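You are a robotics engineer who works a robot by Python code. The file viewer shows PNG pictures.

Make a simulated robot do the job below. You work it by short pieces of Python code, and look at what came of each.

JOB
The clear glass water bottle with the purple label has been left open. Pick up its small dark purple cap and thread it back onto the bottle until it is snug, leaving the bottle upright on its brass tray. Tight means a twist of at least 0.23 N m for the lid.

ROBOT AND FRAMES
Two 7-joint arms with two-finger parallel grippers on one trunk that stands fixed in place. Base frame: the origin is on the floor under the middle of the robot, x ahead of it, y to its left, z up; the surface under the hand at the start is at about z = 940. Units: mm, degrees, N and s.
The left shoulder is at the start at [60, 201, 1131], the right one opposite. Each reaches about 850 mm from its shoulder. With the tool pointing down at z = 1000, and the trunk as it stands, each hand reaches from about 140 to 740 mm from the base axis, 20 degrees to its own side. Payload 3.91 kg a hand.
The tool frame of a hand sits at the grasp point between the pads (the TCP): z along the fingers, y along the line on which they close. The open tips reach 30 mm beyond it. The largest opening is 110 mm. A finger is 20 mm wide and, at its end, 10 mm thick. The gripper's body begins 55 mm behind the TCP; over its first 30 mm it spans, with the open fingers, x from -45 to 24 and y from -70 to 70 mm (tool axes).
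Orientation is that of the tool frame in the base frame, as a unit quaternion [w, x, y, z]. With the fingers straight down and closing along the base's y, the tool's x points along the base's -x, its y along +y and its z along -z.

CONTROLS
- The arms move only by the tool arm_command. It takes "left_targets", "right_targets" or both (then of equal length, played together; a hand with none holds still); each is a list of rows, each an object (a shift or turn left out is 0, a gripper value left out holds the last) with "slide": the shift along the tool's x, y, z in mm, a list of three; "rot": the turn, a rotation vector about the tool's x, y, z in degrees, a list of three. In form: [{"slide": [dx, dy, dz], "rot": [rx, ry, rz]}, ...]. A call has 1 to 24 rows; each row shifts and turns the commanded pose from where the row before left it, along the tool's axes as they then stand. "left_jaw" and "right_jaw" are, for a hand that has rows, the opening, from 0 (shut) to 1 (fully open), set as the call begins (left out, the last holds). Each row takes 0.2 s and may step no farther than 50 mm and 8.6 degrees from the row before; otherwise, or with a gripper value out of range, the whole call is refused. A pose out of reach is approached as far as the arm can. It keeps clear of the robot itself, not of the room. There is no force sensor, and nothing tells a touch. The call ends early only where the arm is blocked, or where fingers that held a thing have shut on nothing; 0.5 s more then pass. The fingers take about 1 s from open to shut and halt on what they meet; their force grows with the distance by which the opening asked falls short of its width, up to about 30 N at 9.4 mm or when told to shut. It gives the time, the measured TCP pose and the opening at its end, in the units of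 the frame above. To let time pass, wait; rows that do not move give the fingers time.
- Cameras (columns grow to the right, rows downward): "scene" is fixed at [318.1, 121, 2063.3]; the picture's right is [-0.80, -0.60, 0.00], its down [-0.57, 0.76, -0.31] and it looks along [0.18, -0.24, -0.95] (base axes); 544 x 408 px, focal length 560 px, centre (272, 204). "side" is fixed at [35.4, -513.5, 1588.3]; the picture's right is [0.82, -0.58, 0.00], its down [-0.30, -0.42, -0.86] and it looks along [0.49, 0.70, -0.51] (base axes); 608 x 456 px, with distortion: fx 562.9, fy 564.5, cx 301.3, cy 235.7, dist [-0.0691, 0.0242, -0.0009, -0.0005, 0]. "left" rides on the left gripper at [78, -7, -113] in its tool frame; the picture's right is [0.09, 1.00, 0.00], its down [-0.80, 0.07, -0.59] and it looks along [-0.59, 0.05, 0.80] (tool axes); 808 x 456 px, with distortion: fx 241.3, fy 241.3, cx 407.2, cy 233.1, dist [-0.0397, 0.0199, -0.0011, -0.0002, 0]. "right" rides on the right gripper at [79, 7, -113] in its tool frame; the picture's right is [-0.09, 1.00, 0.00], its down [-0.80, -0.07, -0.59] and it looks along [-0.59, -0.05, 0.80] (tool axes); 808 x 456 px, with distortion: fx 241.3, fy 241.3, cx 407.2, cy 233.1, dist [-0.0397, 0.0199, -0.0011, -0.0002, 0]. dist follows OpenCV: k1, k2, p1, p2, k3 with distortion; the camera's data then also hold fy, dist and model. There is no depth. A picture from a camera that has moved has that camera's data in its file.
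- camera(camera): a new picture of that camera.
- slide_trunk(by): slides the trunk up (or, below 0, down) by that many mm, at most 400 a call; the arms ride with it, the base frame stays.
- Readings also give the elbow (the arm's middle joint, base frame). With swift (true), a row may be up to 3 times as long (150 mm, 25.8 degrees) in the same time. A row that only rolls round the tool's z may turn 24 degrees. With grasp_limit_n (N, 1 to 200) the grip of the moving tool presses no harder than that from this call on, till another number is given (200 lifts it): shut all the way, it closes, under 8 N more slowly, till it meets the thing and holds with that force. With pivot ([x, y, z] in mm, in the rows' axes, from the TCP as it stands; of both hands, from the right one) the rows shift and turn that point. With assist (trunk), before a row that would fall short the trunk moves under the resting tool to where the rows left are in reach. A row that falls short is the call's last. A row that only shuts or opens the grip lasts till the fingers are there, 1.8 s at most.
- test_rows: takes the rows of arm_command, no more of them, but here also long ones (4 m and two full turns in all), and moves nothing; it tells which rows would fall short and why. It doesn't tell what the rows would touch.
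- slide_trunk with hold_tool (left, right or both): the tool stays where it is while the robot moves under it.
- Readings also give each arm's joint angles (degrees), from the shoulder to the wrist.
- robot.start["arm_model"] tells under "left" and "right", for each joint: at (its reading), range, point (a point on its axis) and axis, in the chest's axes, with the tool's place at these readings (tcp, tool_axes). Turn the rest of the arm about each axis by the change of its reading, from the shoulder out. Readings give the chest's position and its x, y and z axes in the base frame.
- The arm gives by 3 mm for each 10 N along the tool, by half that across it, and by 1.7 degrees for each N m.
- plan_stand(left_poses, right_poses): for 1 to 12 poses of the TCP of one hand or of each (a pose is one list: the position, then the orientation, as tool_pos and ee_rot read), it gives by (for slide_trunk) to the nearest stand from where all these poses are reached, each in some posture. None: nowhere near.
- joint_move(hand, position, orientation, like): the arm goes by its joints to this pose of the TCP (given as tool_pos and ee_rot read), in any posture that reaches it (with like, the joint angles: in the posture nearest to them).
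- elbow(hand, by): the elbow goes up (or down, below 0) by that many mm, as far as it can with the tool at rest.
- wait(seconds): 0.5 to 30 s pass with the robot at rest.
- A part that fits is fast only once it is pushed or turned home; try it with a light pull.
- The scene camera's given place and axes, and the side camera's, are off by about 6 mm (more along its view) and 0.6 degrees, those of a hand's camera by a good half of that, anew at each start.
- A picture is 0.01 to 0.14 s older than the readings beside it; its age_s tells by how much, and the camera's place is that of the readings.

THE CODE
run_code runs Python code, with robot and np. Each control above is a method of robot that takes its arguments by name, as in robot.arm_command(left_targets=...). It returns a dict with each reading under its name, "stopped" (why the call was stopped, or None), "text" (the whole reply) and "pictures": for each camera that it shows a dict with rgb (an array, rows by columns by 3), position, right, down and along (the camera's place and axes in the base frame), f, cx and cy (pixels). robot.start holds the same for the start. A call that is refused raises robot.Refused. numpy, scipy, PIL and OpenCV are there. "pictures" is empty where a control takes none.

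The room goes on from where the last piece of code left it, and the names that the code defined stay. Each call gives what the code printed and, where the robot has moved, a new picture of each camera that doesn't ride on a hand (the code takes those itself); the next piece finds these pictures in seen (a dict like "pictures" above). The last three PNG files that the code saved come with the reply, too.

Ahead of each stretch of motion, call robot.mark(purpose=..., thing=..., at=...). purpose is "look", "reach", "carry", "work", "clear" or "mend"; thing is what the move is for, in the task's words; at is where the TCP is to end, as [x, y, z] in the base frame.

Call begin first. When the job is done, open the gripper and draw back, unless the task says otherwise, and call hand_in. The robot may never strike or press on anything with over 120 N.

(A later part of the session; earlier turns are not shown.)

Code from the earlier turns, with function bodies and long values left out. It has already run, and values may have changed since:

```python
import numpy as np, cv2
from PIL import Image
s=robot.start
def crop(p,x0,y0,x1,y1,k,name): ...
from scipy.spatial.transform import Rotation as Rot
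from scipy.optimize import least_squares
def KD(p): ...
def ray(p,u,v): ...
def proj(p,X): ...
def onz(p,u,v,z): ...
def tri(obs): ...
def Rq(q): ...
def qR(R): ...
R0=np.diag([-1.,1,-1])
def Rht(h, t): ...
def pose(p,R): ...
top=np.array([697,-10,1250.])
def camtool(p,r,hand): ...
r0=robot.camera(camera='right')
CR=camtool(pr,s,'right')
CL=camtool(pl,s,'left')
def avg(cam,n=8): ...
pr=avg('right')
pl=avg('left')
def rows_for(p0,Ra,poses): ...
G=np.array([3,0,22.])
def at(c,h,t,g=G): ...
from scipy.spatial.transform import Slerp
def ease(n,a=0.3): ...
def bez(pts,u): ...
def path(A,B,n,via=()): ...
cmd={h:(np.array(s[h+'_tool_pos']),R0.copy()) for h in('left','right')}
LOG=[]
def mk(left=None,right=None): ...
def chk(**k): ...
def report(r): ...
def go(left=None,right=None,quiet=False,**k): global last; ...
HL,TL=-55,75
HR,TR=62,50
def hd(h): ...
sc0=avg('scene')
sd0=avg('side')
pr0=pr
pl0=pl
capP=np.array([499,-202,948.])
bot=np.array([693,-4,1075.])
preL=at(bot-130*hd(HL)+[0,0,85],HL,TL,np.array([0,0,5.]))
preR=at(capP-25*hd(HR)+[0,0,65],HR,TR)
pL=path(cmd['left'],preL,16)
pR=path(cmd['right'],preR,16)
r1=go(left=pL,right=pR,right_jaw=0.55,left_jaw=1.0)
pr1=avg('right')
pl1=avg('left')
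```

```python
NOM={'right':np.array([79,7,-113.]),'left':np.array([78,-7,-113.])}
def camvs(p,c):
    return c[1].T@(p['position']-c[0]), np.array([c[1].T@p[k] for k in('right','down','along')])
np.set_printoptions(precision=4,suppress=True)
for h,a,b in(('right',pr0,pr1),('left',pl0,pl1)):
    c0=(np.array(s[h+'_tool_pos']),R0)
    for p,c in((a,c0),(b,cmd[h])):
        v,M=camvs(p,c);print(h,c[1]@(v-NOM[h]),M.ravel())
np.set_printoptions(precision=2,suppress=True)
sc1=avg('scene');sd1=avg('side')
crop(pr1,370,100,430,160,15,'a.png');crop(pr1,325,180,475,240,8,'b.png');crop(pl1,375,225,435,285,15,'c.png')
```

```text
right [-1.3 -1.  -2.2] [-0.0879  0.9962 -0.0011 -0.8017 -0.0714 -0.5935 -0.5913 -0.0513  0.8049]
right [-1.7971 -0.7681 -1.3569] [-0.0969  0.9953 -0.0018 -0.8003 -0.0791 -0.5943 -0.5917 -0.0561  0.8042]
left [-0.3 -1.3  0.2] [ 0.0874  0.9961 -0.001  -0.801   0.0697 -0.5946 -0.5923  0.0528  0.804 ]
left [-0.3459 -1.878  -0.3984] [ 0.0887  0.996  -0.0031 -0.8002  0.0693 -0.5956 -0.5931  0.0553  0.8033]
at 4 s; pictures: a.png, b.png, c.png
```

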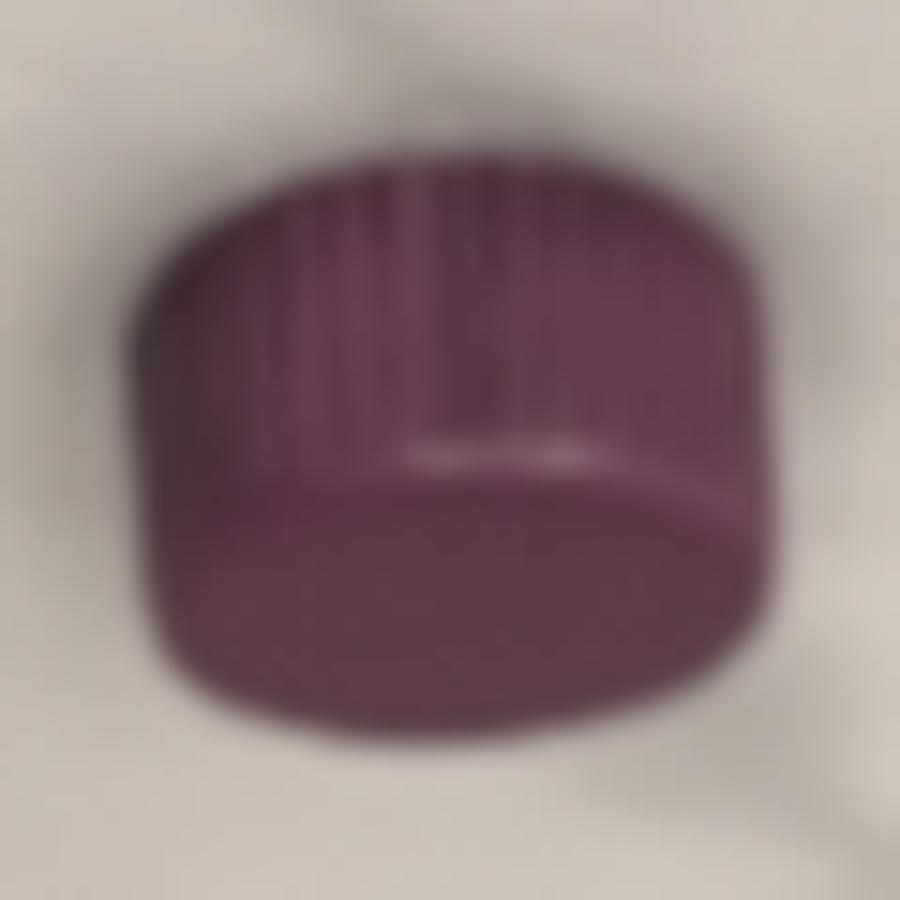

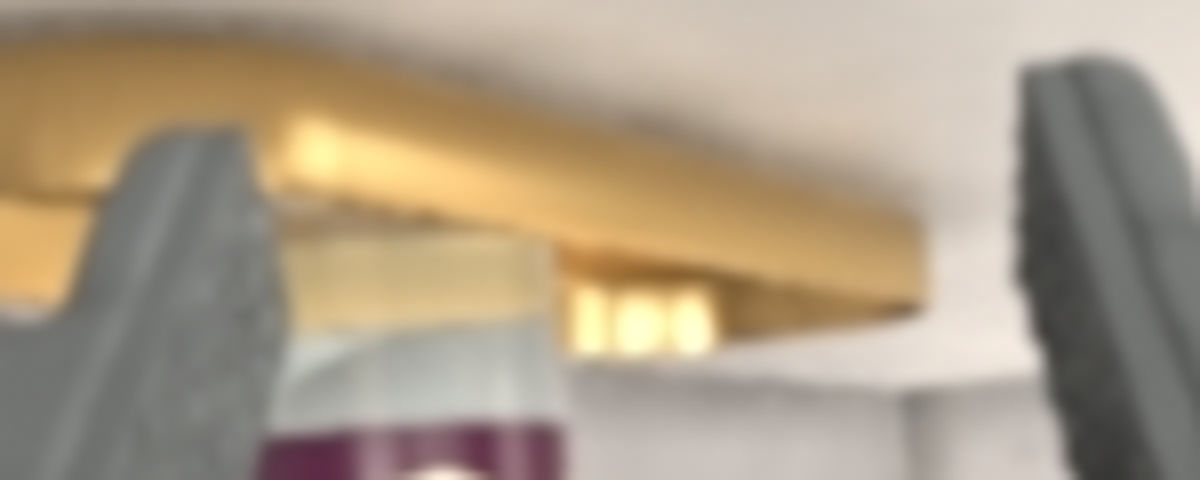

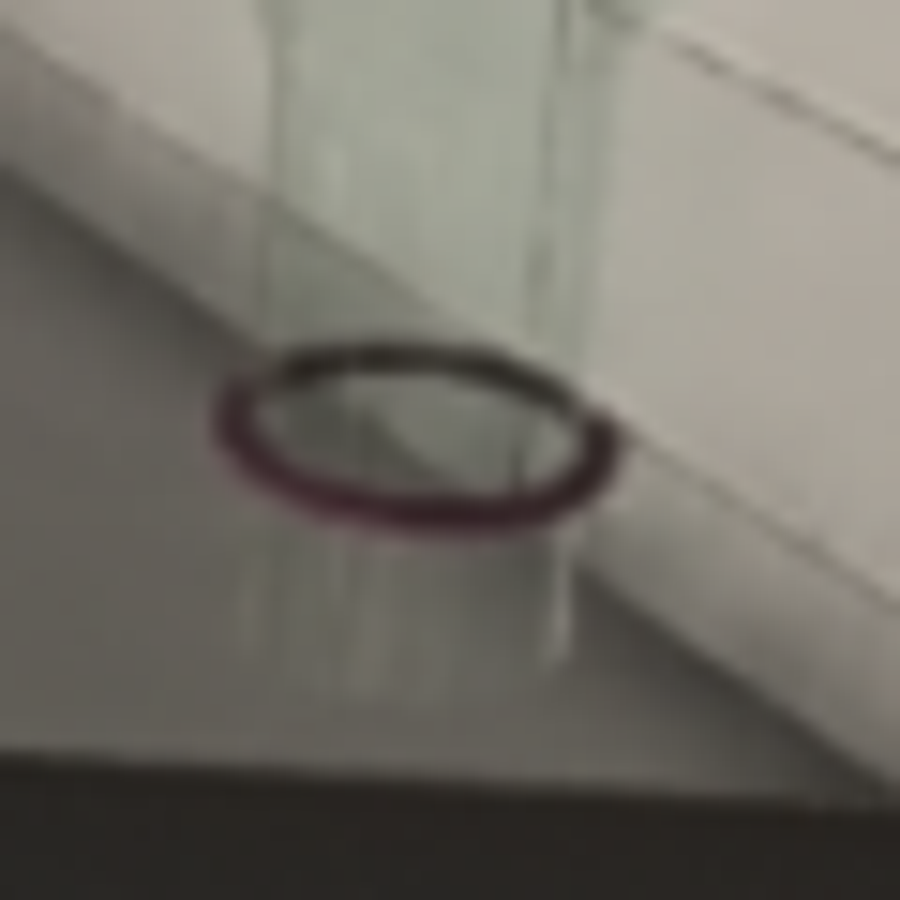

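```python
from scipy.spatial import ConvexHull
from scipy.ndimage import map_coordinates
def axesM(p): return np.array([p['right'],p['down'],p['along']]).T   # cam->base
def ortho(M):
    U,_,V=np.linalg.svd(M);return U@V
CT={'right':ortho(R0.T@axesM(pr0)+Rq(s['right_ee_rot']).T@axesM(pr0)+2*Rq(r1['right_ee_rot']).T@axesM(pr1)),
    'left':ortho(R0.T@axesM(pl0)+Rq(s['left_ee_rot']).T@axesM(pl0)+2*Rq(r1['left_ee_rot']).T@axesM(pl1))}
def toolpose(p,h):
    R=ortho(axesM(p))@CT[h].T; return p['position']-R@NOM[h],R
for n,ps in dict(right=[pr0,pr1],left=[pl0,pl1],scene=[sc0,sc1],side=[sd0,sd1]).items():
    for p in ps:p['cam']=n
def cor(p,c):
    M=ortho(axesM(p)); q={k:p[k] for k in p if k in('f','fy','cx','cy','dist','rgb','f32','cam')}
    q['position']=p['position']+M@c[:3]; M2=M@Rot.from_rotvec(c[3:6],degrees=True).as_matrix()
    q['right'],q['down'],q['along']=M2.T; return q
def blob(p,u,v,rad,n=40,ch=1):
    im=p['f32'][...,ch];pts=[]
    for a in np.linspace(0,2*np.pi,n,endpoint=False):
        r=np.arange(rad*0.45,rad*1.5,0.1); x=u+r*np.cos(a);y=v+r*np.sin(a)
        g=map_coordinates(im,[y,x],order=3); d=np.gradient(g); i=np.argmax(d)
        pts.append((x[i],y[i]))
    return np.array(pts)
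ang=np.linspace(0,2*np.pi,72,endpoint=False);circ=np.c_[np.cos(ang),np.sin(ang),0*ang]
def sil_res(p,X,pts):
    uv=proj(p,X);E=ConvexHull(uv).equations
    return (pts@E[:,:2].T+E[:,2]).max(1)
def capX(c,r,h,R=np.eye(3),ch=0.8): # c bottom centre
    return np.vstack([circ*r,circ*r+[0,0,h-ch],circ*(r-ch)+[0,0,h]])@R.T+c
def curve_res(p,X,pts):
    return sil_res(p,X,pts)
def ringpts(p,u,v,a,b,th,n=32):
    im=p['f32'][...,1];pts=[];c,s_=np.cos(np.radians(th)),np.sin(np.radians(th))
    for t in np.linspace(0,2*np.pi,n,endpoint=False):
        e=np.array([a*np.cos(t),b*np.sin(t)]);nn=np.array([b*np.cos(t),a*np.sin(t)]);nn/=np.linalg.norm(nn)
        Q=np.array([[c,-s_],[s_,c]]);L=(Q@e+[u,v])+np.outer(np.arange(-2,2,.05),Q@nn)
        g=map_coordinates(im,[L[:,1],L[:,0]],order=3);pts.append(L[np.argmin(g)])
    return np.array(pts)
capobs=[(pr1,blob(pr1,399.7,129.5,21)),(pr0,blob(pr0,413.3,189.5,7,12)),(pl0,blob(pl0,160.5,182.5,9,12)),(sc0,blob(sc0,297.5,187.8,8,12)),(sd0,blob(sd0,446.8,435.3,12.5,16))]
ringobs=[(pl1,ringpts(pl1,402.3,253.6,12.3,5,5)),(sc0,ringpts(sc0,128.2,155.3,9.7,8.6,-30,16)),(sd0,ringpts(sd0,461.9,159.5,9.8,3.7,5,16))]
def cp(x0,y0,k,*pts): return np.array([(x0+u/k-.5,y0+v/k-.5) for u,v in pts])
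# pad corners: (picture, hand picture, hand, gap, signs, pixels)
padobs=[(pr0,'right',110,[(1,-1),(-1,-1),(1,1),(-1,1)],np.vstack([cp(230,180,7,(626,130),(684,300)),cp(470,170,7,(153,105),(128,287))])),
        (pl0,'left',110,[(1,-1),(-1,-1),(1,1),(-1,1)],np.vstack([cp(230,170,7,(628,103),(651,289)),cp(470,180,7,(173,141),(113,310))])),
        (pr1,'right',60.7,[(1,-1),(1,1)],cp(325,180,8,(247,127),(1018,65)))]
cams=['right','left','scene','side']
def unpack(x):
    C={n:x[6*i:6*i+6] for i,n in enumerate(cams)}
    return C,x[24:27],x[27],x[28],x[29:32],x[32],x[33],x[34],x[35]
def res(x):
    C,cb,cr,chh,rg,rr,pw,pz,pg=unpack(x);out=[]
    for n in cams:
        sp,sr=(2.2,.22) if n in('left','right') else (5,.4)
        out+= [C[n][:3]/sp,C[n][3:]/sr]
    for p,pts in capobs: out.append(sil_res(cor(p,C[p['cam']]),capX(cb,cr,chh),pts)/0.8)
    for p,pts in ringobs: out.append(curve_res(cor(p,C[p['cam']]),circ*rr+rg,pts)/0.8)
    for p,h,g,sg,px in padobs:
        t,R=toolpose(p,h);X=np.array([[a*pw,b*(g/2+pg),pz] for a,b in sg])@R.T+t
        out.append((proj(cor(p,C[h]),X)-px).ravel()/0.35)
    out.append([(pw-10)/.5,(pz-30)/.5,pg/.3,(cb[2]-940)/5])
    return np.concatenate(out)
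x0=np.r_[np.zeros(24),499,-202,940,16,16,693,-4,1240,15,10,30,0]
f=least_squares(res,x0,loss='soft_l1',diff_step=None,x_scale=1.0)
sig=np.sqrt(np.diag(np.linalg.inv(f.jac.T@f.jac)))
print(unpack(f.x));print(unpack(sig));print(np.round(f.fun,1))
CC=unpack(f.x)[0];xs=f.x
```

```text
({'right': array([ 2.24, -2.12,  1.52, -0.1 , -0.22, -0.11]), 'left': array([-0.12, -2.72,  3.44,  0.23,  0.14, -0.31]), 'scene': array([-0.85,  1.52,  2.06, -1.15, -0.11,  0.16]), 'side': array([-0.58,  1.54,  5.63, -0.09, -0.12,  0.16])}, array([ 499.15, -201.84,  941.46]), np.float64(16.07326722275724), np.float64(15.155452491652783), array([ 696.31,   -1.47, 1240.11]), np.float64(14.435436193074032), np.float64(9.593640524933035), np.float64(29.61472354996638), np.float64(0.7175004851932162))
({'right': array([0.62, 0.58, 1.2 , 0.12, 0.19, 0.11]), 'left': array([0.43, 0.68, 1.12, 0.18, 0.13, 0.11]), 'scene': array([3.96, 4.99, 3.92, 0.26, 0.22, 0.38]), 'side': array([3.85, 4.11, 2.82, 0.26, 0.27, 0.26])}, array([0.73, 1.25, 0.84]), np.float64(0.17600850952366268), np.float64(0.3757844608114788), array([1.12, 1.48, 1.06]), np.float64(0.20670827465153477), np.float64(0.11281315167829635), np.float64(0.6731793804052393), np.float64(0.3744803364766368))
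[ 1.  -1.   0.7 -0.4 -1.  -0.5 -0.1 -1.2  1.6  1.   0.6 -1.4 -0.2  0.3
  0.4 -2.9 -0.3  0.4 -0.1  0.3  1.1 -0.2 -0.3  0.4  0.2  0.1 -0.3 -0.3
  0.   0.2  0.  -0.1 -0.   0.1  0.1  0.  -0.  -0.1 -0.1  0.1 -0.2 -0.2
  0.2  0.   0.2  0.4  0.1 -0.4 -0.1 -0.3 -0.1  0.   0.1  0.2 -0.1  0.
  0.3  0.2  0.1 -0.2 -0.3 -0.   0.3  0.2 -0.1 -0.3 -0.4 -0.4 -0.6 -0.7
 -0.6 -0.6 -0.3 -0.1 -0.3 -0.3 -0.2  0.3 -0.  -0.1  0.2  0.1  0.1 -0.3
  0.1 -0.   0.1 -0.1  0.1  0.1  0.1 -0.2 -0.  -0.   0.1  0.   0.   0.2
  0.1  0.  -0.2  0.5 -0.1  0.1  0.5  0.3 -0.1  0.1  0.1 -0.1  0.   0.1
  0.2  0.3  0.   0.  -0.  -0.1 -0.1  0.   0.1 -0.1 -0.2 -0.4 -0.3 -0.5
 -0.3 -0.3 -0.3 -0.3 -0.3  0.   0.1  0.2  0.2 -0.3 -0.4 -0.3 -0.2 -0.3
 -0.2 -0.2 -0.1 -0.3 -0.2 -0.6 -0.2  0.1  0.3  0.2  0.1  0.3  0.6  0.4
  0.3  0.2  0.4  0.4  0.3  0.2  0.3  0.3  0.4  0.4 -0.1 -0.1 -0.  -0.1
 -0.1 -0.1 -0.1 -0.1 -0.1 -0.1 -0.  -0.   0.  -0.1 -0.1 -0.3 -0.2  0.5
 -0.2  0.1 -0.8  0.   0.1  0.  -0.1  0.5  0.3  0.2 -0.4 -1.1  0.2 -0.1
  0.7 -0.5  0.5 -0.3 -0.8 -0.8  2.4  0.3]
at 4 s; pictures: none, as the robot has not moved
```

```python
def overlay(p,curves,box,k,name,flip=False):
    x0,y0,x1,y1=box
    im=np.array(Image.fromarray(p['rgb']).crop(box).resize(((x1-x0)*k,(y1-y0)*k),Image.BICUBIC))
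    for X in curves:
        uv=(proj(p,X)+.5-[x0,y0])*k
        for q in uv: cv2.circle(im,(int(q[0]),int(q[1])),1,(0,255,0),-1)
    if flip: im=im[::-1,::-1]
    Image.fromarray(im).save(name)
ringC=xs[29:32].copy(); capB=xs[24:27].copy()
q=cor(pl1,CC['left'])
im=pl1['f32'][...,1]
for v in (8,12,112,118,124,130,136):
    us=np.arange(360,490,.1);g=map_coordinates(im,[0*us+v,us],order=3);d=np.gradient(g)
    m=us<385;u0=us[m][np.argmin(d[m])];m=(us>452)&(us<480);u1=us[m][np.argmax(d[m])]
    o,d0=ray(q,u0,v);_,d1=ray(q,u1,v)
    w=[float((lambda a,b:a[0]*b[1]-a[1]*b[0])(d_[:2]/np.linalg.norm(d_[:2]),(ringC-o)[:2])) for d_ in(d0,d1)]
    print(v,round(u0,1),round(u1,1),np.round(w,2),'z',o[2]+d0[2]/np.linalg.norm(d0[:2])*np.linalg.norm((ringC-o)[:2]))
overlay(q,[circ*39+[*ringC[:2],z] for z in(1025,1075,1125)]+[circ*13+[*ringC[:2],1254]],(320,0,520,290),3,'a.png',True)
overlay(cor(sd0,CC['side']),[circ*39+[*ringC[:2],z] for z in(945,1025,1075,1125)]+[circ[::3]*13+[*ringC[:2],1254]],(400,135,500,335),5,'b.png')
```

```text
8 360.0 475.4 [ 54.56 -42.02] z 1013.7294506880082
12 369.3 474.5 [ 46.94 -41.78] z 1015.1552143875367
112 371.4 459.4 [ 42.21 -41.63] z 1091.7785413951915
118 371.1 458.8 [ 42.28 -41.9 ] z 1097.07523995748
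124 370.6 458.2 [ 42.54 -42.17] z 1102.4700711034973
130 370.5 457.5 [ 42.43 -42.35] z 1107.910158175469
136 370.4 455.5 [ 42.31 -41.31] z 1113.4347101300948
at 4 s; pictures: a.png, b.png
```

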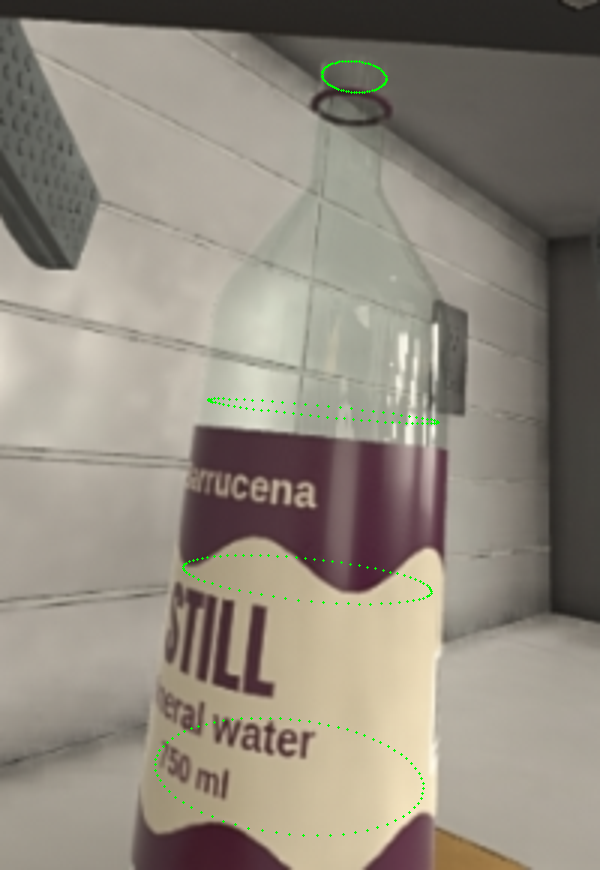

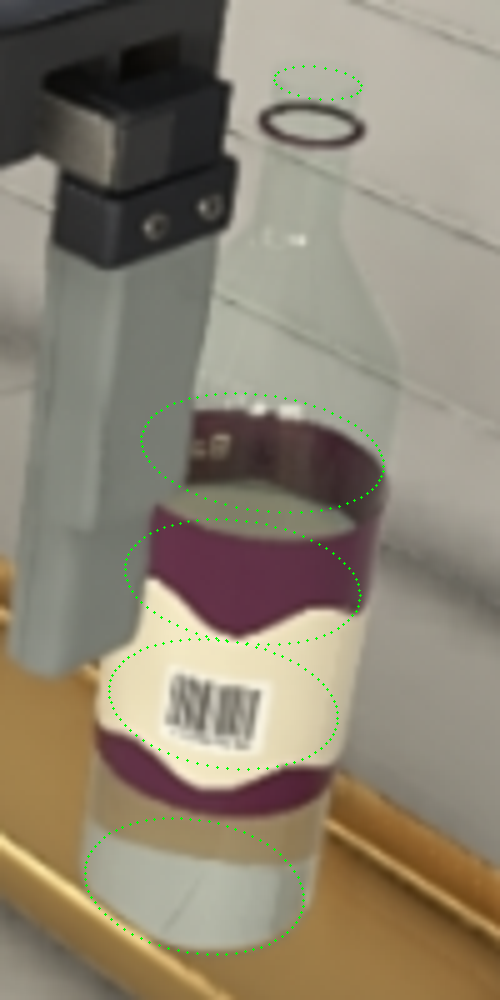

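```python
OFF={}
def setoff(p,h):
    t,R=toolpose(p,h);OFF[h]=(t-cmd[h][0],R@cmd[h][1].T)
    print(h,'off',OFF[h][0],Rot.from_matrix(OFF[h][1]).as_rotvec(degrees=True))
def tocmd(P_,h): return (P_[0]-OFF[h][0],OFF[h][1].T@P_[1])
def shot(c,n=8):
    p=avg(c,n);p['cam']=c;return p
setoff(pr1,'right');setoff(pl1,'left')
CORN=np.array([10,0,30.])
gR=at(capB+1.5*hd(HR)+[0,0,2.7],HR,TR,CORN)
bot=np.array([*ringC[:2],1080.])
gL=at(bot,HL,TL,np.array([0,0,5.]))
a=tocmd(gL,'left');b=tocmd(gR,'right')
pL=path(cmd['left'],a,9,via=[a[0]-75*gL[1][:,2]]);pR=path(cmd['right'],b,9,via=[b[0]+[0,0,30]])
robot.mark(purpose='reach',thing='small dark purple cap (right hand) and water bottle (left hand)',at=[float(x) for x in gR[0]])
r2=go(left=pL,right=pR)
pr2=shot('right');pl2=shot('left')
setoff(pr2,'right');setoff(pl2,'left')
overlay(cor(pr2,CC['right']),[capX(capB,16.07,15.2)],(320,150,500,280),6,'a.png',True)
overlay(cor(pl2,CC['left']),[circ*42+[*ringC[:2],z] for z in(1005,1050)],(250,0,570,290),3,'b.png',True)
```

```text
right off [-1.33 -1.05 -1.36] [ 0.21  0.35 -0.26]
left off [-0.1  -1.58 -0.15] [-0.11 -0.03  0.15]
t 6.7 stopped None chest [2.8, -0.4, 1131.0]
  left [693.0, 2.7, 1082.1] err [-0.64 -1.36  0.65] [-0.18  0.02  0.28] gap 110.1 [20.5, 64.3, 45.2, 74.4, 33.8, 15.8, -103.7] [345.0, 350.6, 1233.3]
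  right [492.6, -213.9, 972.8] err [-0.81  0.18  0.33] [ 0.49  0.02 -0.01] gap 60.9 [21.2, 35.7, -2.6, 106.8, 56.3, 41.4, -134.7] [242.9, -362.2, 1362.0]
right off [-1.59 -1.19 -0.72] [0.35 0.05 0.08]
left off [-0.39 -1.74 -0.71] [-0.22  0.01  0.27]
at 7 s; pictures: scene, side, a.png, b.png
```

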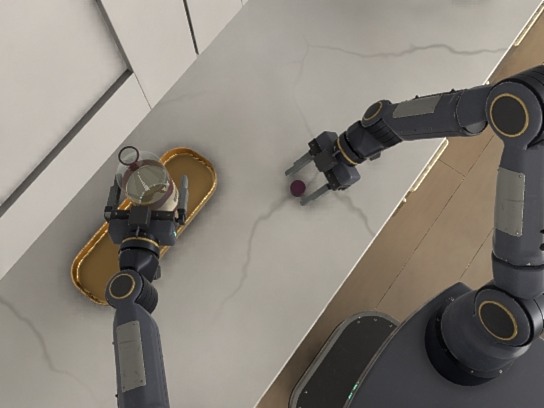

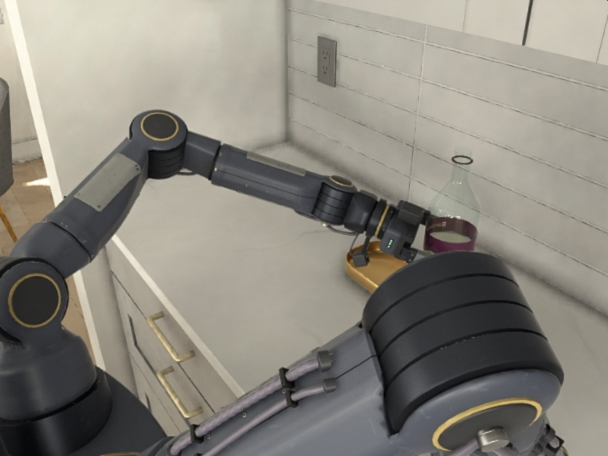

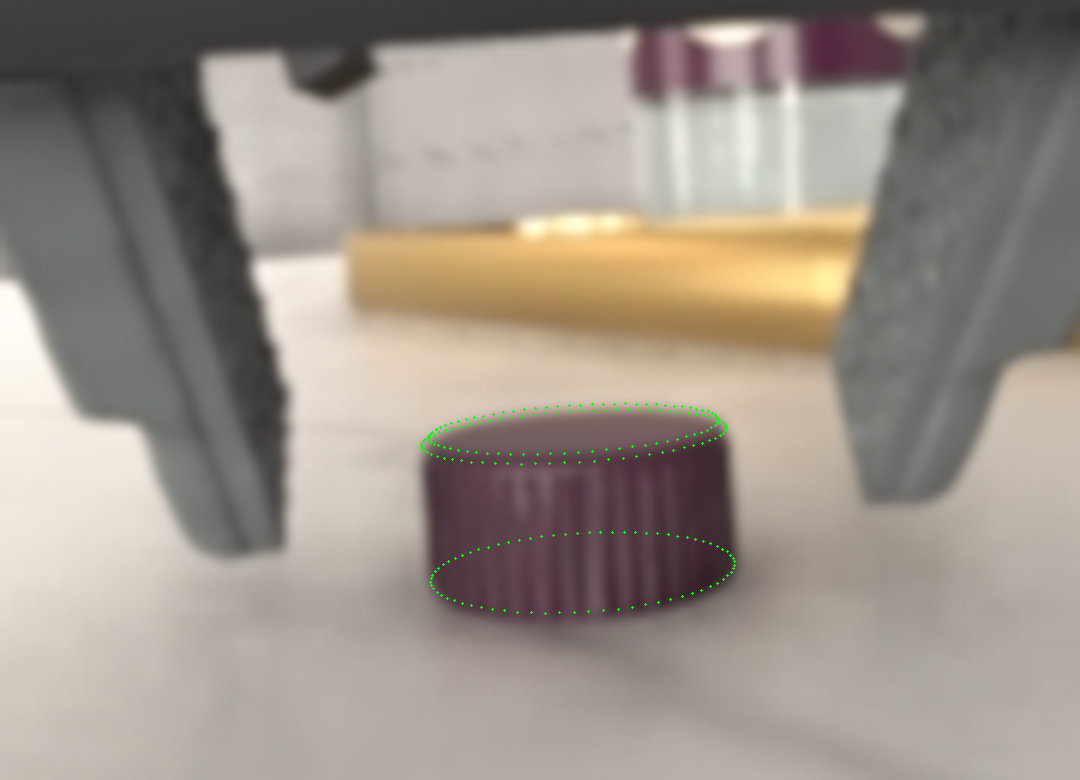

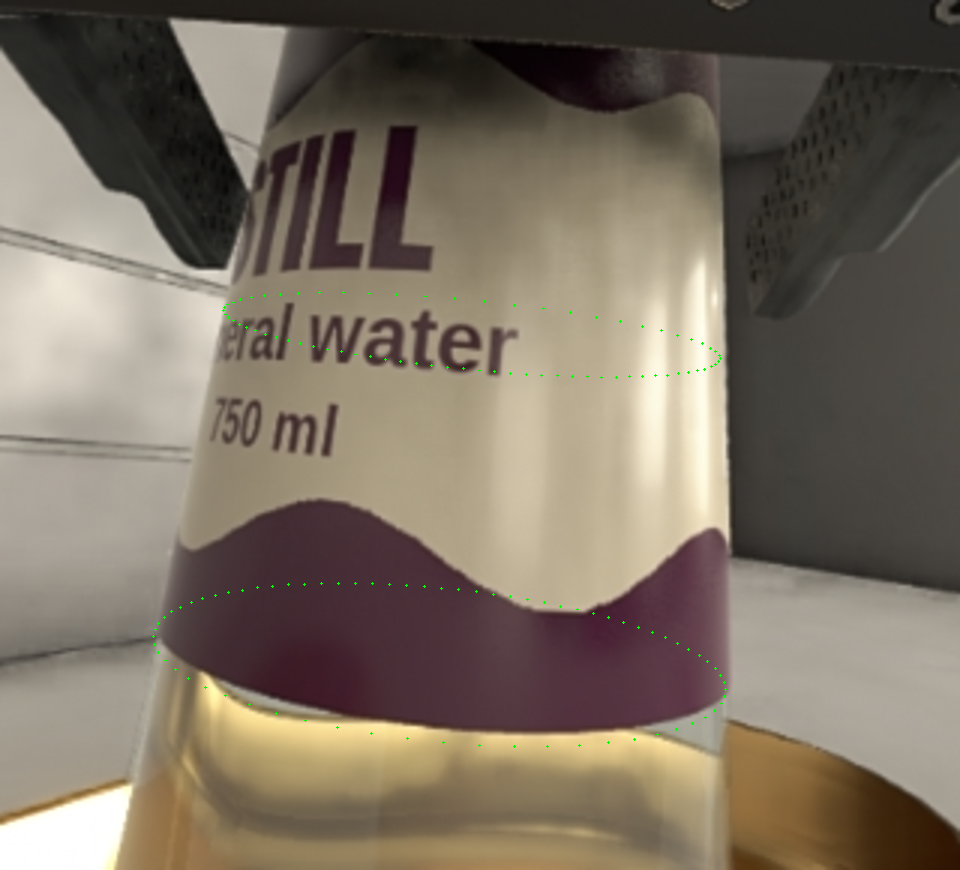

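```python
def edgepts(q,X,n=40,w=3,ch=1,sign=1):
    uv=proj(q,X);H=uv[ConvexHull(uv).vertices];H=np.vstack([H,H[:1]])
    L=np.r_[0,np.cumsum(np.linalg.norm(np.diff(H,axis=0),axis=1))];out=[]
    for t in np.linspace(0,L[-1],n,endpoint=False):
        i=np.searchsorted(L,t,'right')-1;d=(H[i+1]-H[i])/(L[i+1]-L[i]);c=H[i]+d*(t-L[i]);nn=np.array([d[1],-d[0]])
        Ln=c+np.outer(np.arange(-w,w,.05),nn);g=map_coordinates(q['f32'][...,ch],[Ln[:,1],Ln[:,0]],order=3)
        out.append(Ln[np.argmax(sign*np.gradient(g))])
    return np.array(out)
capobs.append((pr2,edgepts(cor(pr2,CC['right']),capX(capB,16.07,15.2))))
f=least_squares(res,xs,loss='soft_l1');xs=f.x;CC=unpack(xs)[0];print(unpack(xs))
capB=xs[24:27].copy();ringC=xs[29:32].copy()
t,R=toolpose(pr2,'right');d=t+R@CORN-capB
print('corner - cap bottom: fwd, lat, up',d@hd(HR),d@hd(HR+90),d[2])
q=cor(pl2,CC['left']);im=pl2['f32'][...,1];t,R=toolpose(pl2,'left');c=t+R@[0,0,5]
for v in (70,80,90,100,130,160):
    us=np.arange(315,535,.1);g=map_coordinates(im,[0*us+v,us],order=3);d=np.abs(np.gradient(g))
    m=us<332;u0=us[m][np.argmax(d[m])];ue=521-(v-70)*.225;m=abs(us-ue)<5;u1=us[m][np.argmax(d[m])]
    o,d0=ray(q,u0,v);_,d1=ray(q,u1,v)
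    w=[float((lambda a,b:a[0]*b[1]-a[1]*b[0])(d_[:2]/np.linalg.norm(d_[:2]),(c-o)[:2])) for d_ in(d0,d1)]
    print(v,round(u0,1),round(u1,1),np.round(w,2))
```

```text
({'right': array([ 2.04, -1.62,  0.43, -0.02, -0.15, -0.11]), 'left': array([-0.57, -2.49,  2.5 ,  0.22,  0.29, -0.28]), 'scene': array([-0.56,  1.37,  2.7 , -1.18, -0.17,  0.2 ]), 'side': array([-0.76,  1.21,  5.25, -0.08, -0.13,  0.17])}, array([ 499.67, -201.06,  940.49]), np.float64(16.242945013931987), np.float64(15.514009724804515), array([ 696.36,   -1.05, 1240.35]), np.float64(14.454157685506864), np.float64(9.63470325622498), np.float64(29.303165354999646), np.float64(0.9711408706287465))
corner - cap bottom: fwd, lat, up 0.4479063562218552 0.2610936387438495 4.391298359381494
70 326.4 518.4 [ 42.65 -41.89]
80 326.6 516.4 [ 42.64 -41.95]
90 326.8 514.5 [ 42.63 -42.05]
100 326.7 512.5 [ 42.75 -42.11]
130 326.5 506.0 [ 43.08 -42.08]
160 327.4 500.4 [ 42.95 -42.45]
at 7 s; pictures: none, as the robot has not moved
```

```python
robot.mark(purpose='reach',thing='small dark purple cap (right hand) and water bottle (left hand)',at=[float(x) for x in gR[0]+[0,0,-1]])
b=(cmd['right'][0]+0.7*hd(HR)+[0,0,-1.6],cmd['right'][1])
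r3=go(left=[cmd['left']]*5,right=[b]*5,left_jaw=0,right_jaw=0)
pr3=shot('right');pl3=shot('left');sd3=shot('side');sc3=shot('scene')
setoff(pr3,'right');setoff(pl3,'left')
overlay(cor(pr3,CC['right']),[capX(capB,16.24,15.5)[::2]],(320,150,500,280),6,'a.png',True)
overlay(cor(pl3,CC['left']),[circ*42+[*ringC[:2],z] for z in(1005,1050)],(250,0,570,290),3,'b.png',True)
def ringpx(p):
    if p['cam']=='side': return ringpts(p,461.9,159.5,9.8,3.7,5,32)
    return ringpts(p,128.2,155.3,9.7,8.6,-30,32)
for p in(sd0,sd3,sc0,sc3): print(cv2.fitEllipse(ringpx(p).astype(np.float32)))
```

```text
t 8.0 stopped None chest [2.7, -0.3, 1131.0]
  left [692.7, 2.7, 1082.2] err [-0.94 -1.36  0.75] [-0.07  0.17 -0.15] gap 82.8 [20.3, 64.1, 44.8, 74.1, 33.7, 16.5, -103.4] [347.2, 349.5, 1233.5]
  right [493.1, -213.8, 971.6] err [-0.64 -0.34  0.73] [ 0.2   0.02 -0.04] gap 31.4 [21.1, 36.0, -2.5, 106.8, 56.4, 41.0, -134.8] [245.8, -360.8, 1363.1]
right off [-1.59 -1.22 -0.43] [ 0.15 -0.04  0.02]
left off [-0.77 -0.43 -0.99] [-0.22 -0.01 -0.22]
((461.7841796875, 159.57679748535156), (7.184117317199707, 19.025331497192383), 96.47721862792969)
((461.7685546875, 159.62045288085938), (7.171905517578125, 19.101276397705078), 96.54615020751953)
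((128.27294921875, 155.3770751953125), (17.3803768157959, 19.157573699951172), 64.42765045166016)
((128.40005493164062, 155.51942443847656), (17.85811996459961, 19.045024871826172), 62.692848205566406)
at 8 s; pictures: scene, side, a.png, b.png
```

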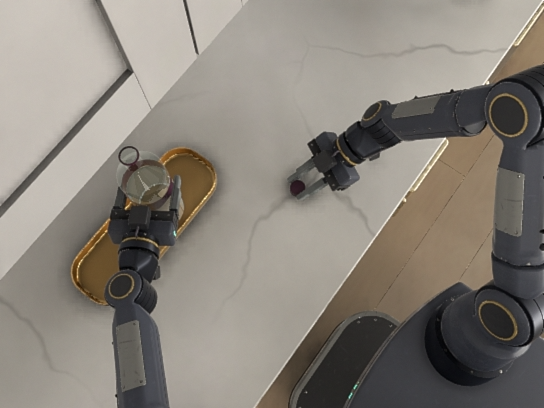

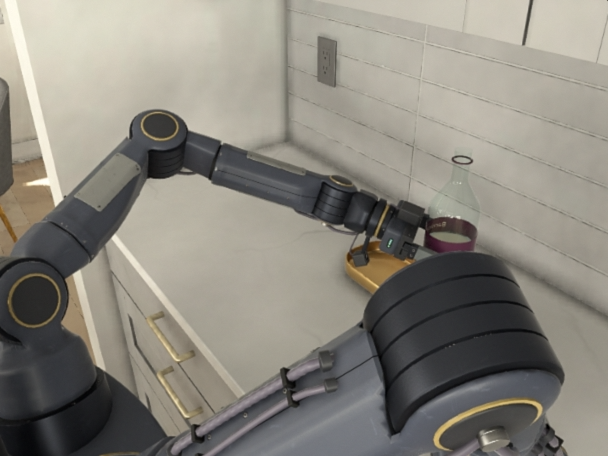

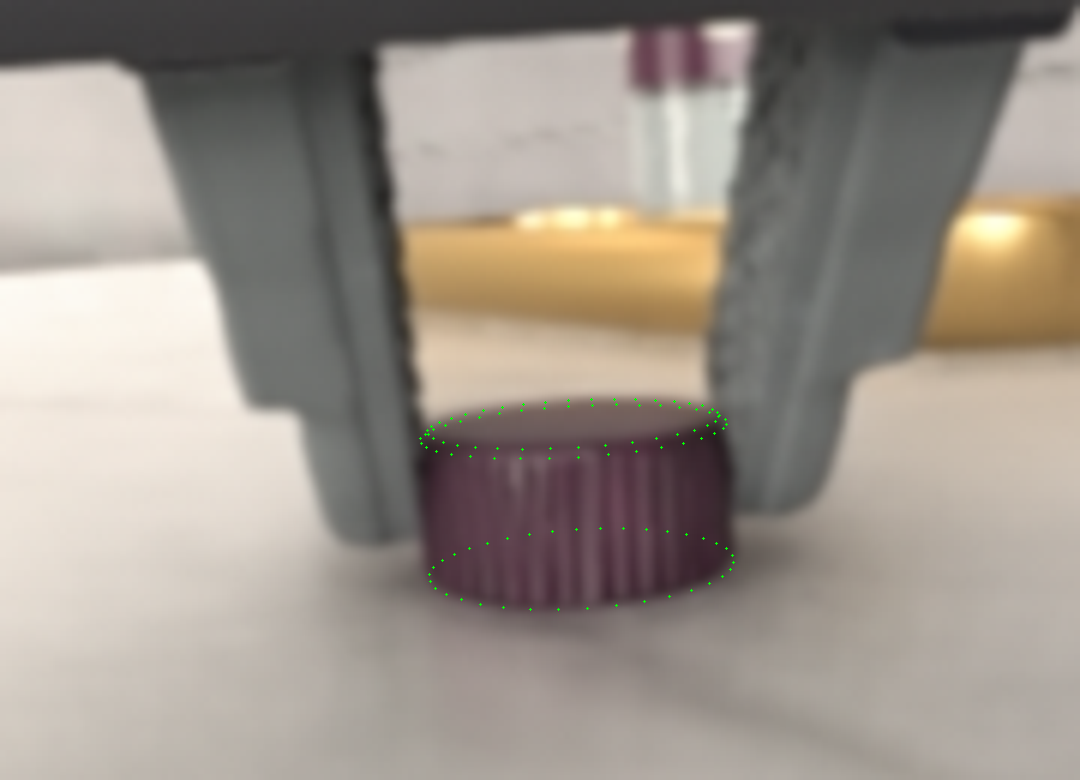

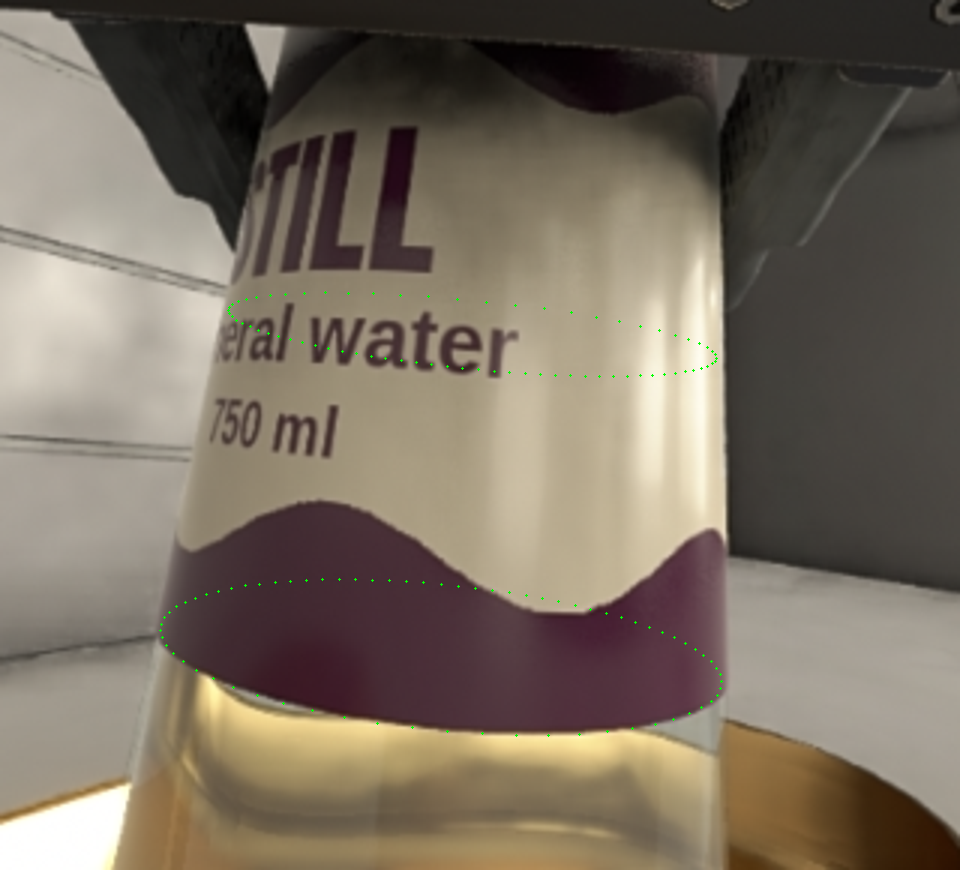

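```python
HIST={'right':[(pr0,(np.array(s['right_tool_pos']),R0)),(pr1,LOG[0][0]['right']),(pr2,LOG[1][0]['right']),(pr3,LOG[2][0]['right'])],
      'left':[(pl0,(np.array(s['left_tool_pos']),R0)),(pl1,LOG[0][0]['left']),(pl2,LOG[1][0]['left']),(pl3,LOG[2][0]['left'])]}
for h in HIST:
    print(h,[np.round(p['position']-c[0]-c[1]@NOM[h],2) for p,c in HIST[h]])
pick=cmd['right']
hov=(pick[0]+(np.array([*ringC[:2],1268])-capB),pick[1])
pR=path(pick,hov,16,via=[pick[0]+[0,0,200],hov[0]+[-70,-75,45]])
for p,_ in pR:
    c=p-pick[0]+capB;print(round(np.linalg.norm(c[:2]-ringC[:2])),round(c[2]),end=' | ')
chk(right=pR)
robot.mark(purpose='carry',thing='small dark purple cap',at=[float(x) for x in hov[0]+OFF['right'][0]])
r4=go(right=pR)
pr4=shot('right');sd4=shot('side');sc4=shot('scene');HIST['right'].append((pr4,cmd['right']))
setoff(pr4,'right')
overlay(cor(pr4,CC['right']),[circ[::3]*14.45+ringC,circ[::3]*13+[*ringC[:2],1254]],(340,110,480,240),7,'a.png',True)
crop(sd4,425,105,505,185,11,'b.png');crop(sc4,90,110,170,190,11,'c.png')
```

```text
right [array([-1.3, -1. , -2.2]), array([-1.8 , -0.77, -1.36]), array([-1.42, -1.36, -1.39]), array([-1.55, -1.28, -0.79])]
left [array([-0.3, -1.3,  0.2]), array([-0.35, -1.88, -0.4 ]), array([-0.87, -2.3 , -1.1 ]), array([-0.37, -0.3 , -1.4 ])]
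280 948 | 279 971 | 275 1005 | 264 1045 | 249 1088 | 229 1128 | 205 1164 | 179 1196 | 150 1224 | 121 1246 | 91 1262 | 62 1272 | 36 1275 | 16 1273 | 4 1270 | 0 1268 | right_targets 16 45.22980777126003 4.7303087395839236e-15
every row is in reach
t 11.3 stopped stopped in row 14 (right hand): the arm was blocked; the commanded pose is now the measured one chest [1.7, 0.3, 1131.8]
  left [692.6, 4.4, 1080.9] err [-1.04  0.34 -0.55] [-0.07  0.17 -0.15] gap 82.8 [20.2, 64.1, 44.6, 74.0, 33.7, 16.7, -103.2] [344.0, 353.0, 1235.3]
  right [653.5, -52.7, 1304.8] err [-36.93 -39.25   6.42] [-0.07  0.46 -0.05] gap 31.4 [-15.6, 40.7, -7.0, 44.2, 25.8, 69.6, -58.6] [271.8, -233.8, 1392.4]
right off [-37.88 -38.26   6.62] [-0.15  0.3  -0.11]
at 11 s; pictures: scene, side, a.png, b.png, c.png
```

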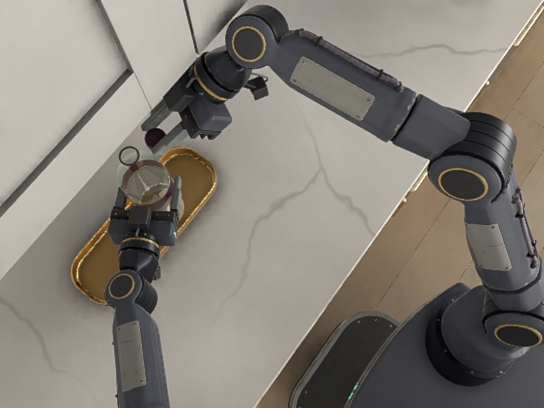

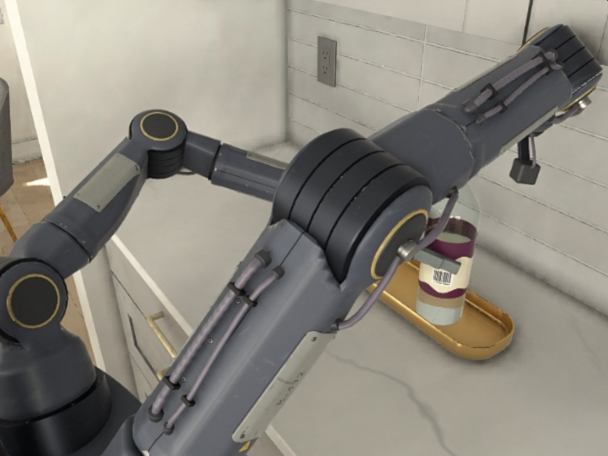

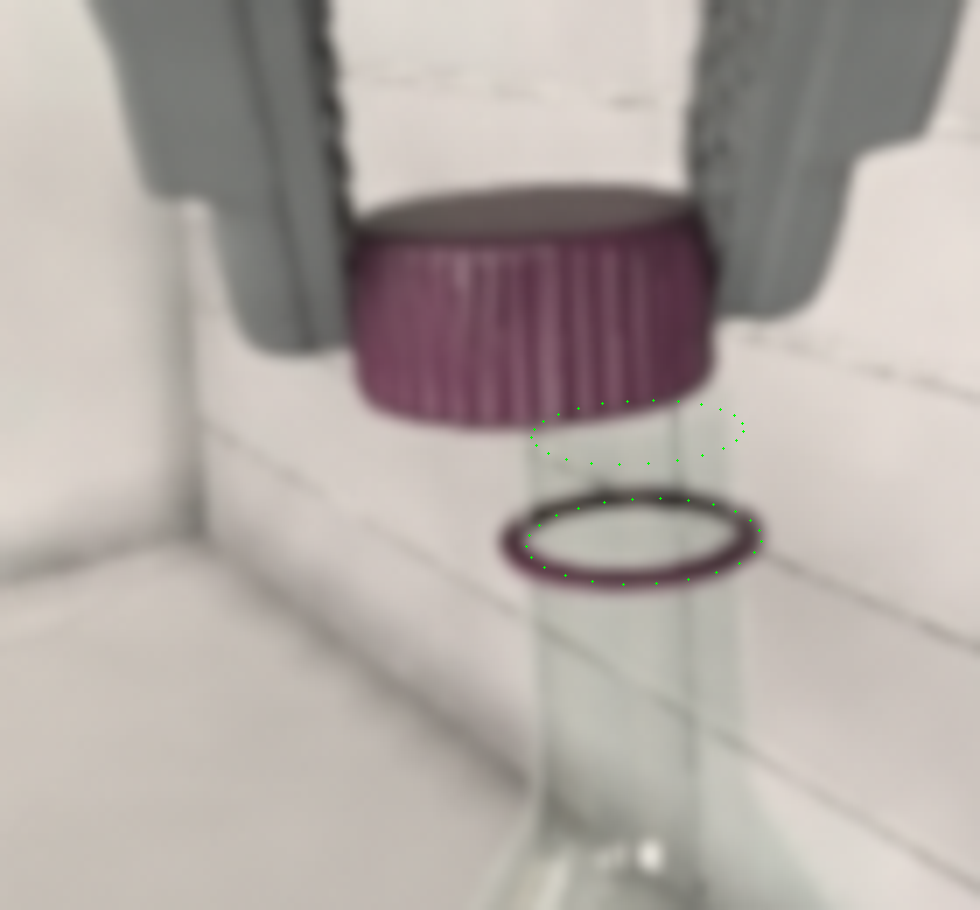

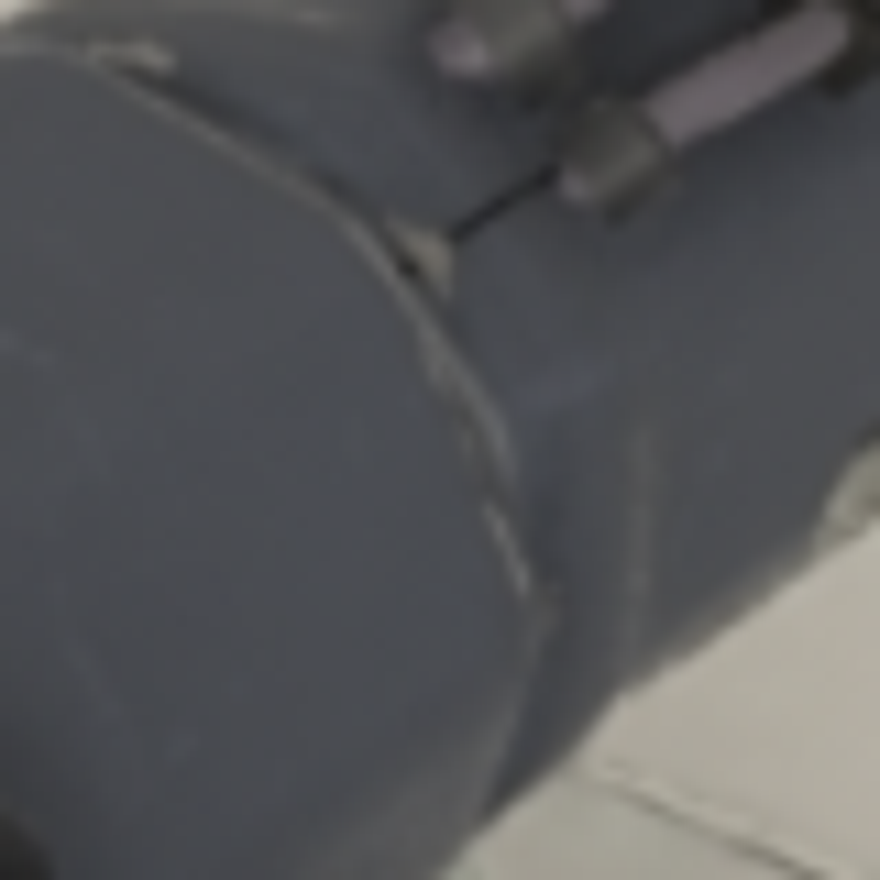

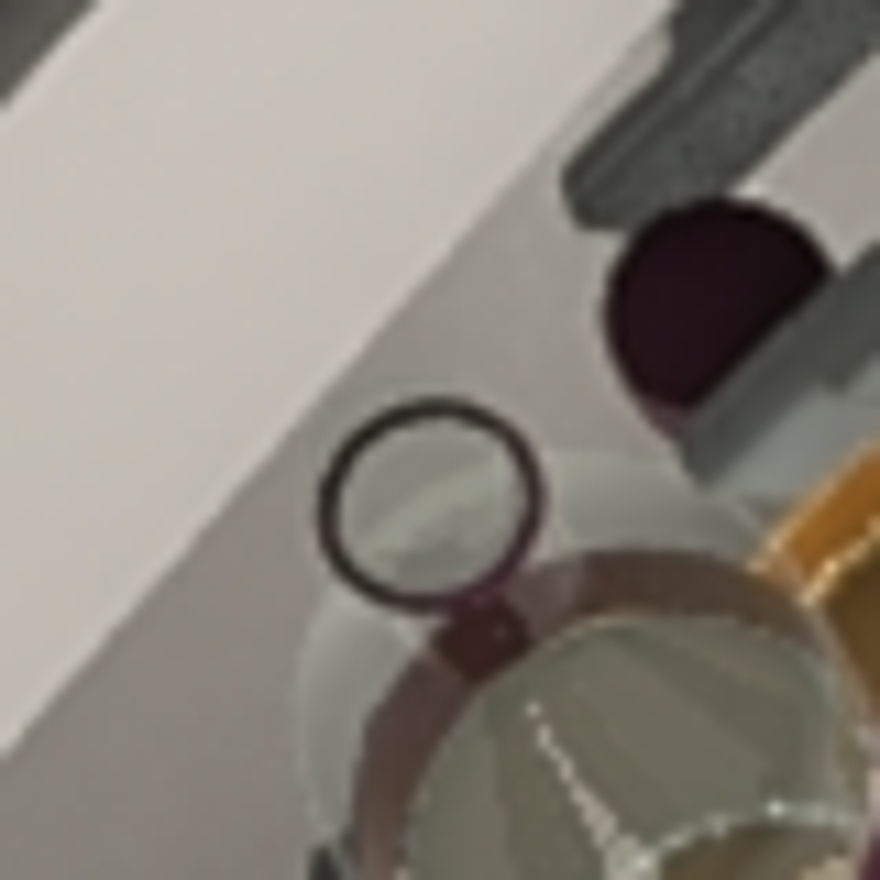

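```python
print(r4['text'])
cmd['right']=(toolpose(pr4,'right')[0],Rq(r4['right_ee_rot']))
HIST['right'][-1]=(pr4,cmd['right'])
crop(sc0,0,0,272,300,4,'a.png');crop(sd0,400,0,608,130,5,'b.png')
Image.fromarray(pr4['rgb'][::-1,::-1]).resize((1616,912),Image.BICUBIC).save('c.png')
```

```text
t: 11.3
left_tool_pos: [692.6, 4.4, 1080.9]
left_ee_rot: [0.538, 0.368, 0.704, -0.283]
left_finger_gap: 82.8
left_joint angles: [20.2, 64.1, 44.6, 74.0, 33.7, 16.7, -103.2]
left_elbow: [344.0, 353.0, 1235.3]
right_tool_pos: [653.5, -52.7, 1304.8]
right_ee_rot: [0.36, -0.469, 0.777, 0.217]
right_finger_gap: 31.4
right_joint angles: [-15.6, 40.7, -7.0, 44.2, 25.8, 69.6, -58.6]
right_elbow: [271.8, -233.8, 1392.4]
right joints allow a turn about the tool's z of: [240.0, -120.0]
trunk travel left (down, up): [-575.0, 15.0]
chest position: [1.7, 0.3, 1131.8]
chest axes: [[1.0, -0.0002, -0.0018], [0.0002, 1.0, 0.0003], [0.0018, -0.0003, 1.0]]
stopped in row 14 (right hand): the arm was blocked; the commanded pose is now the measured one
at 11 s; pictures: a.png, b.png, c.png
```

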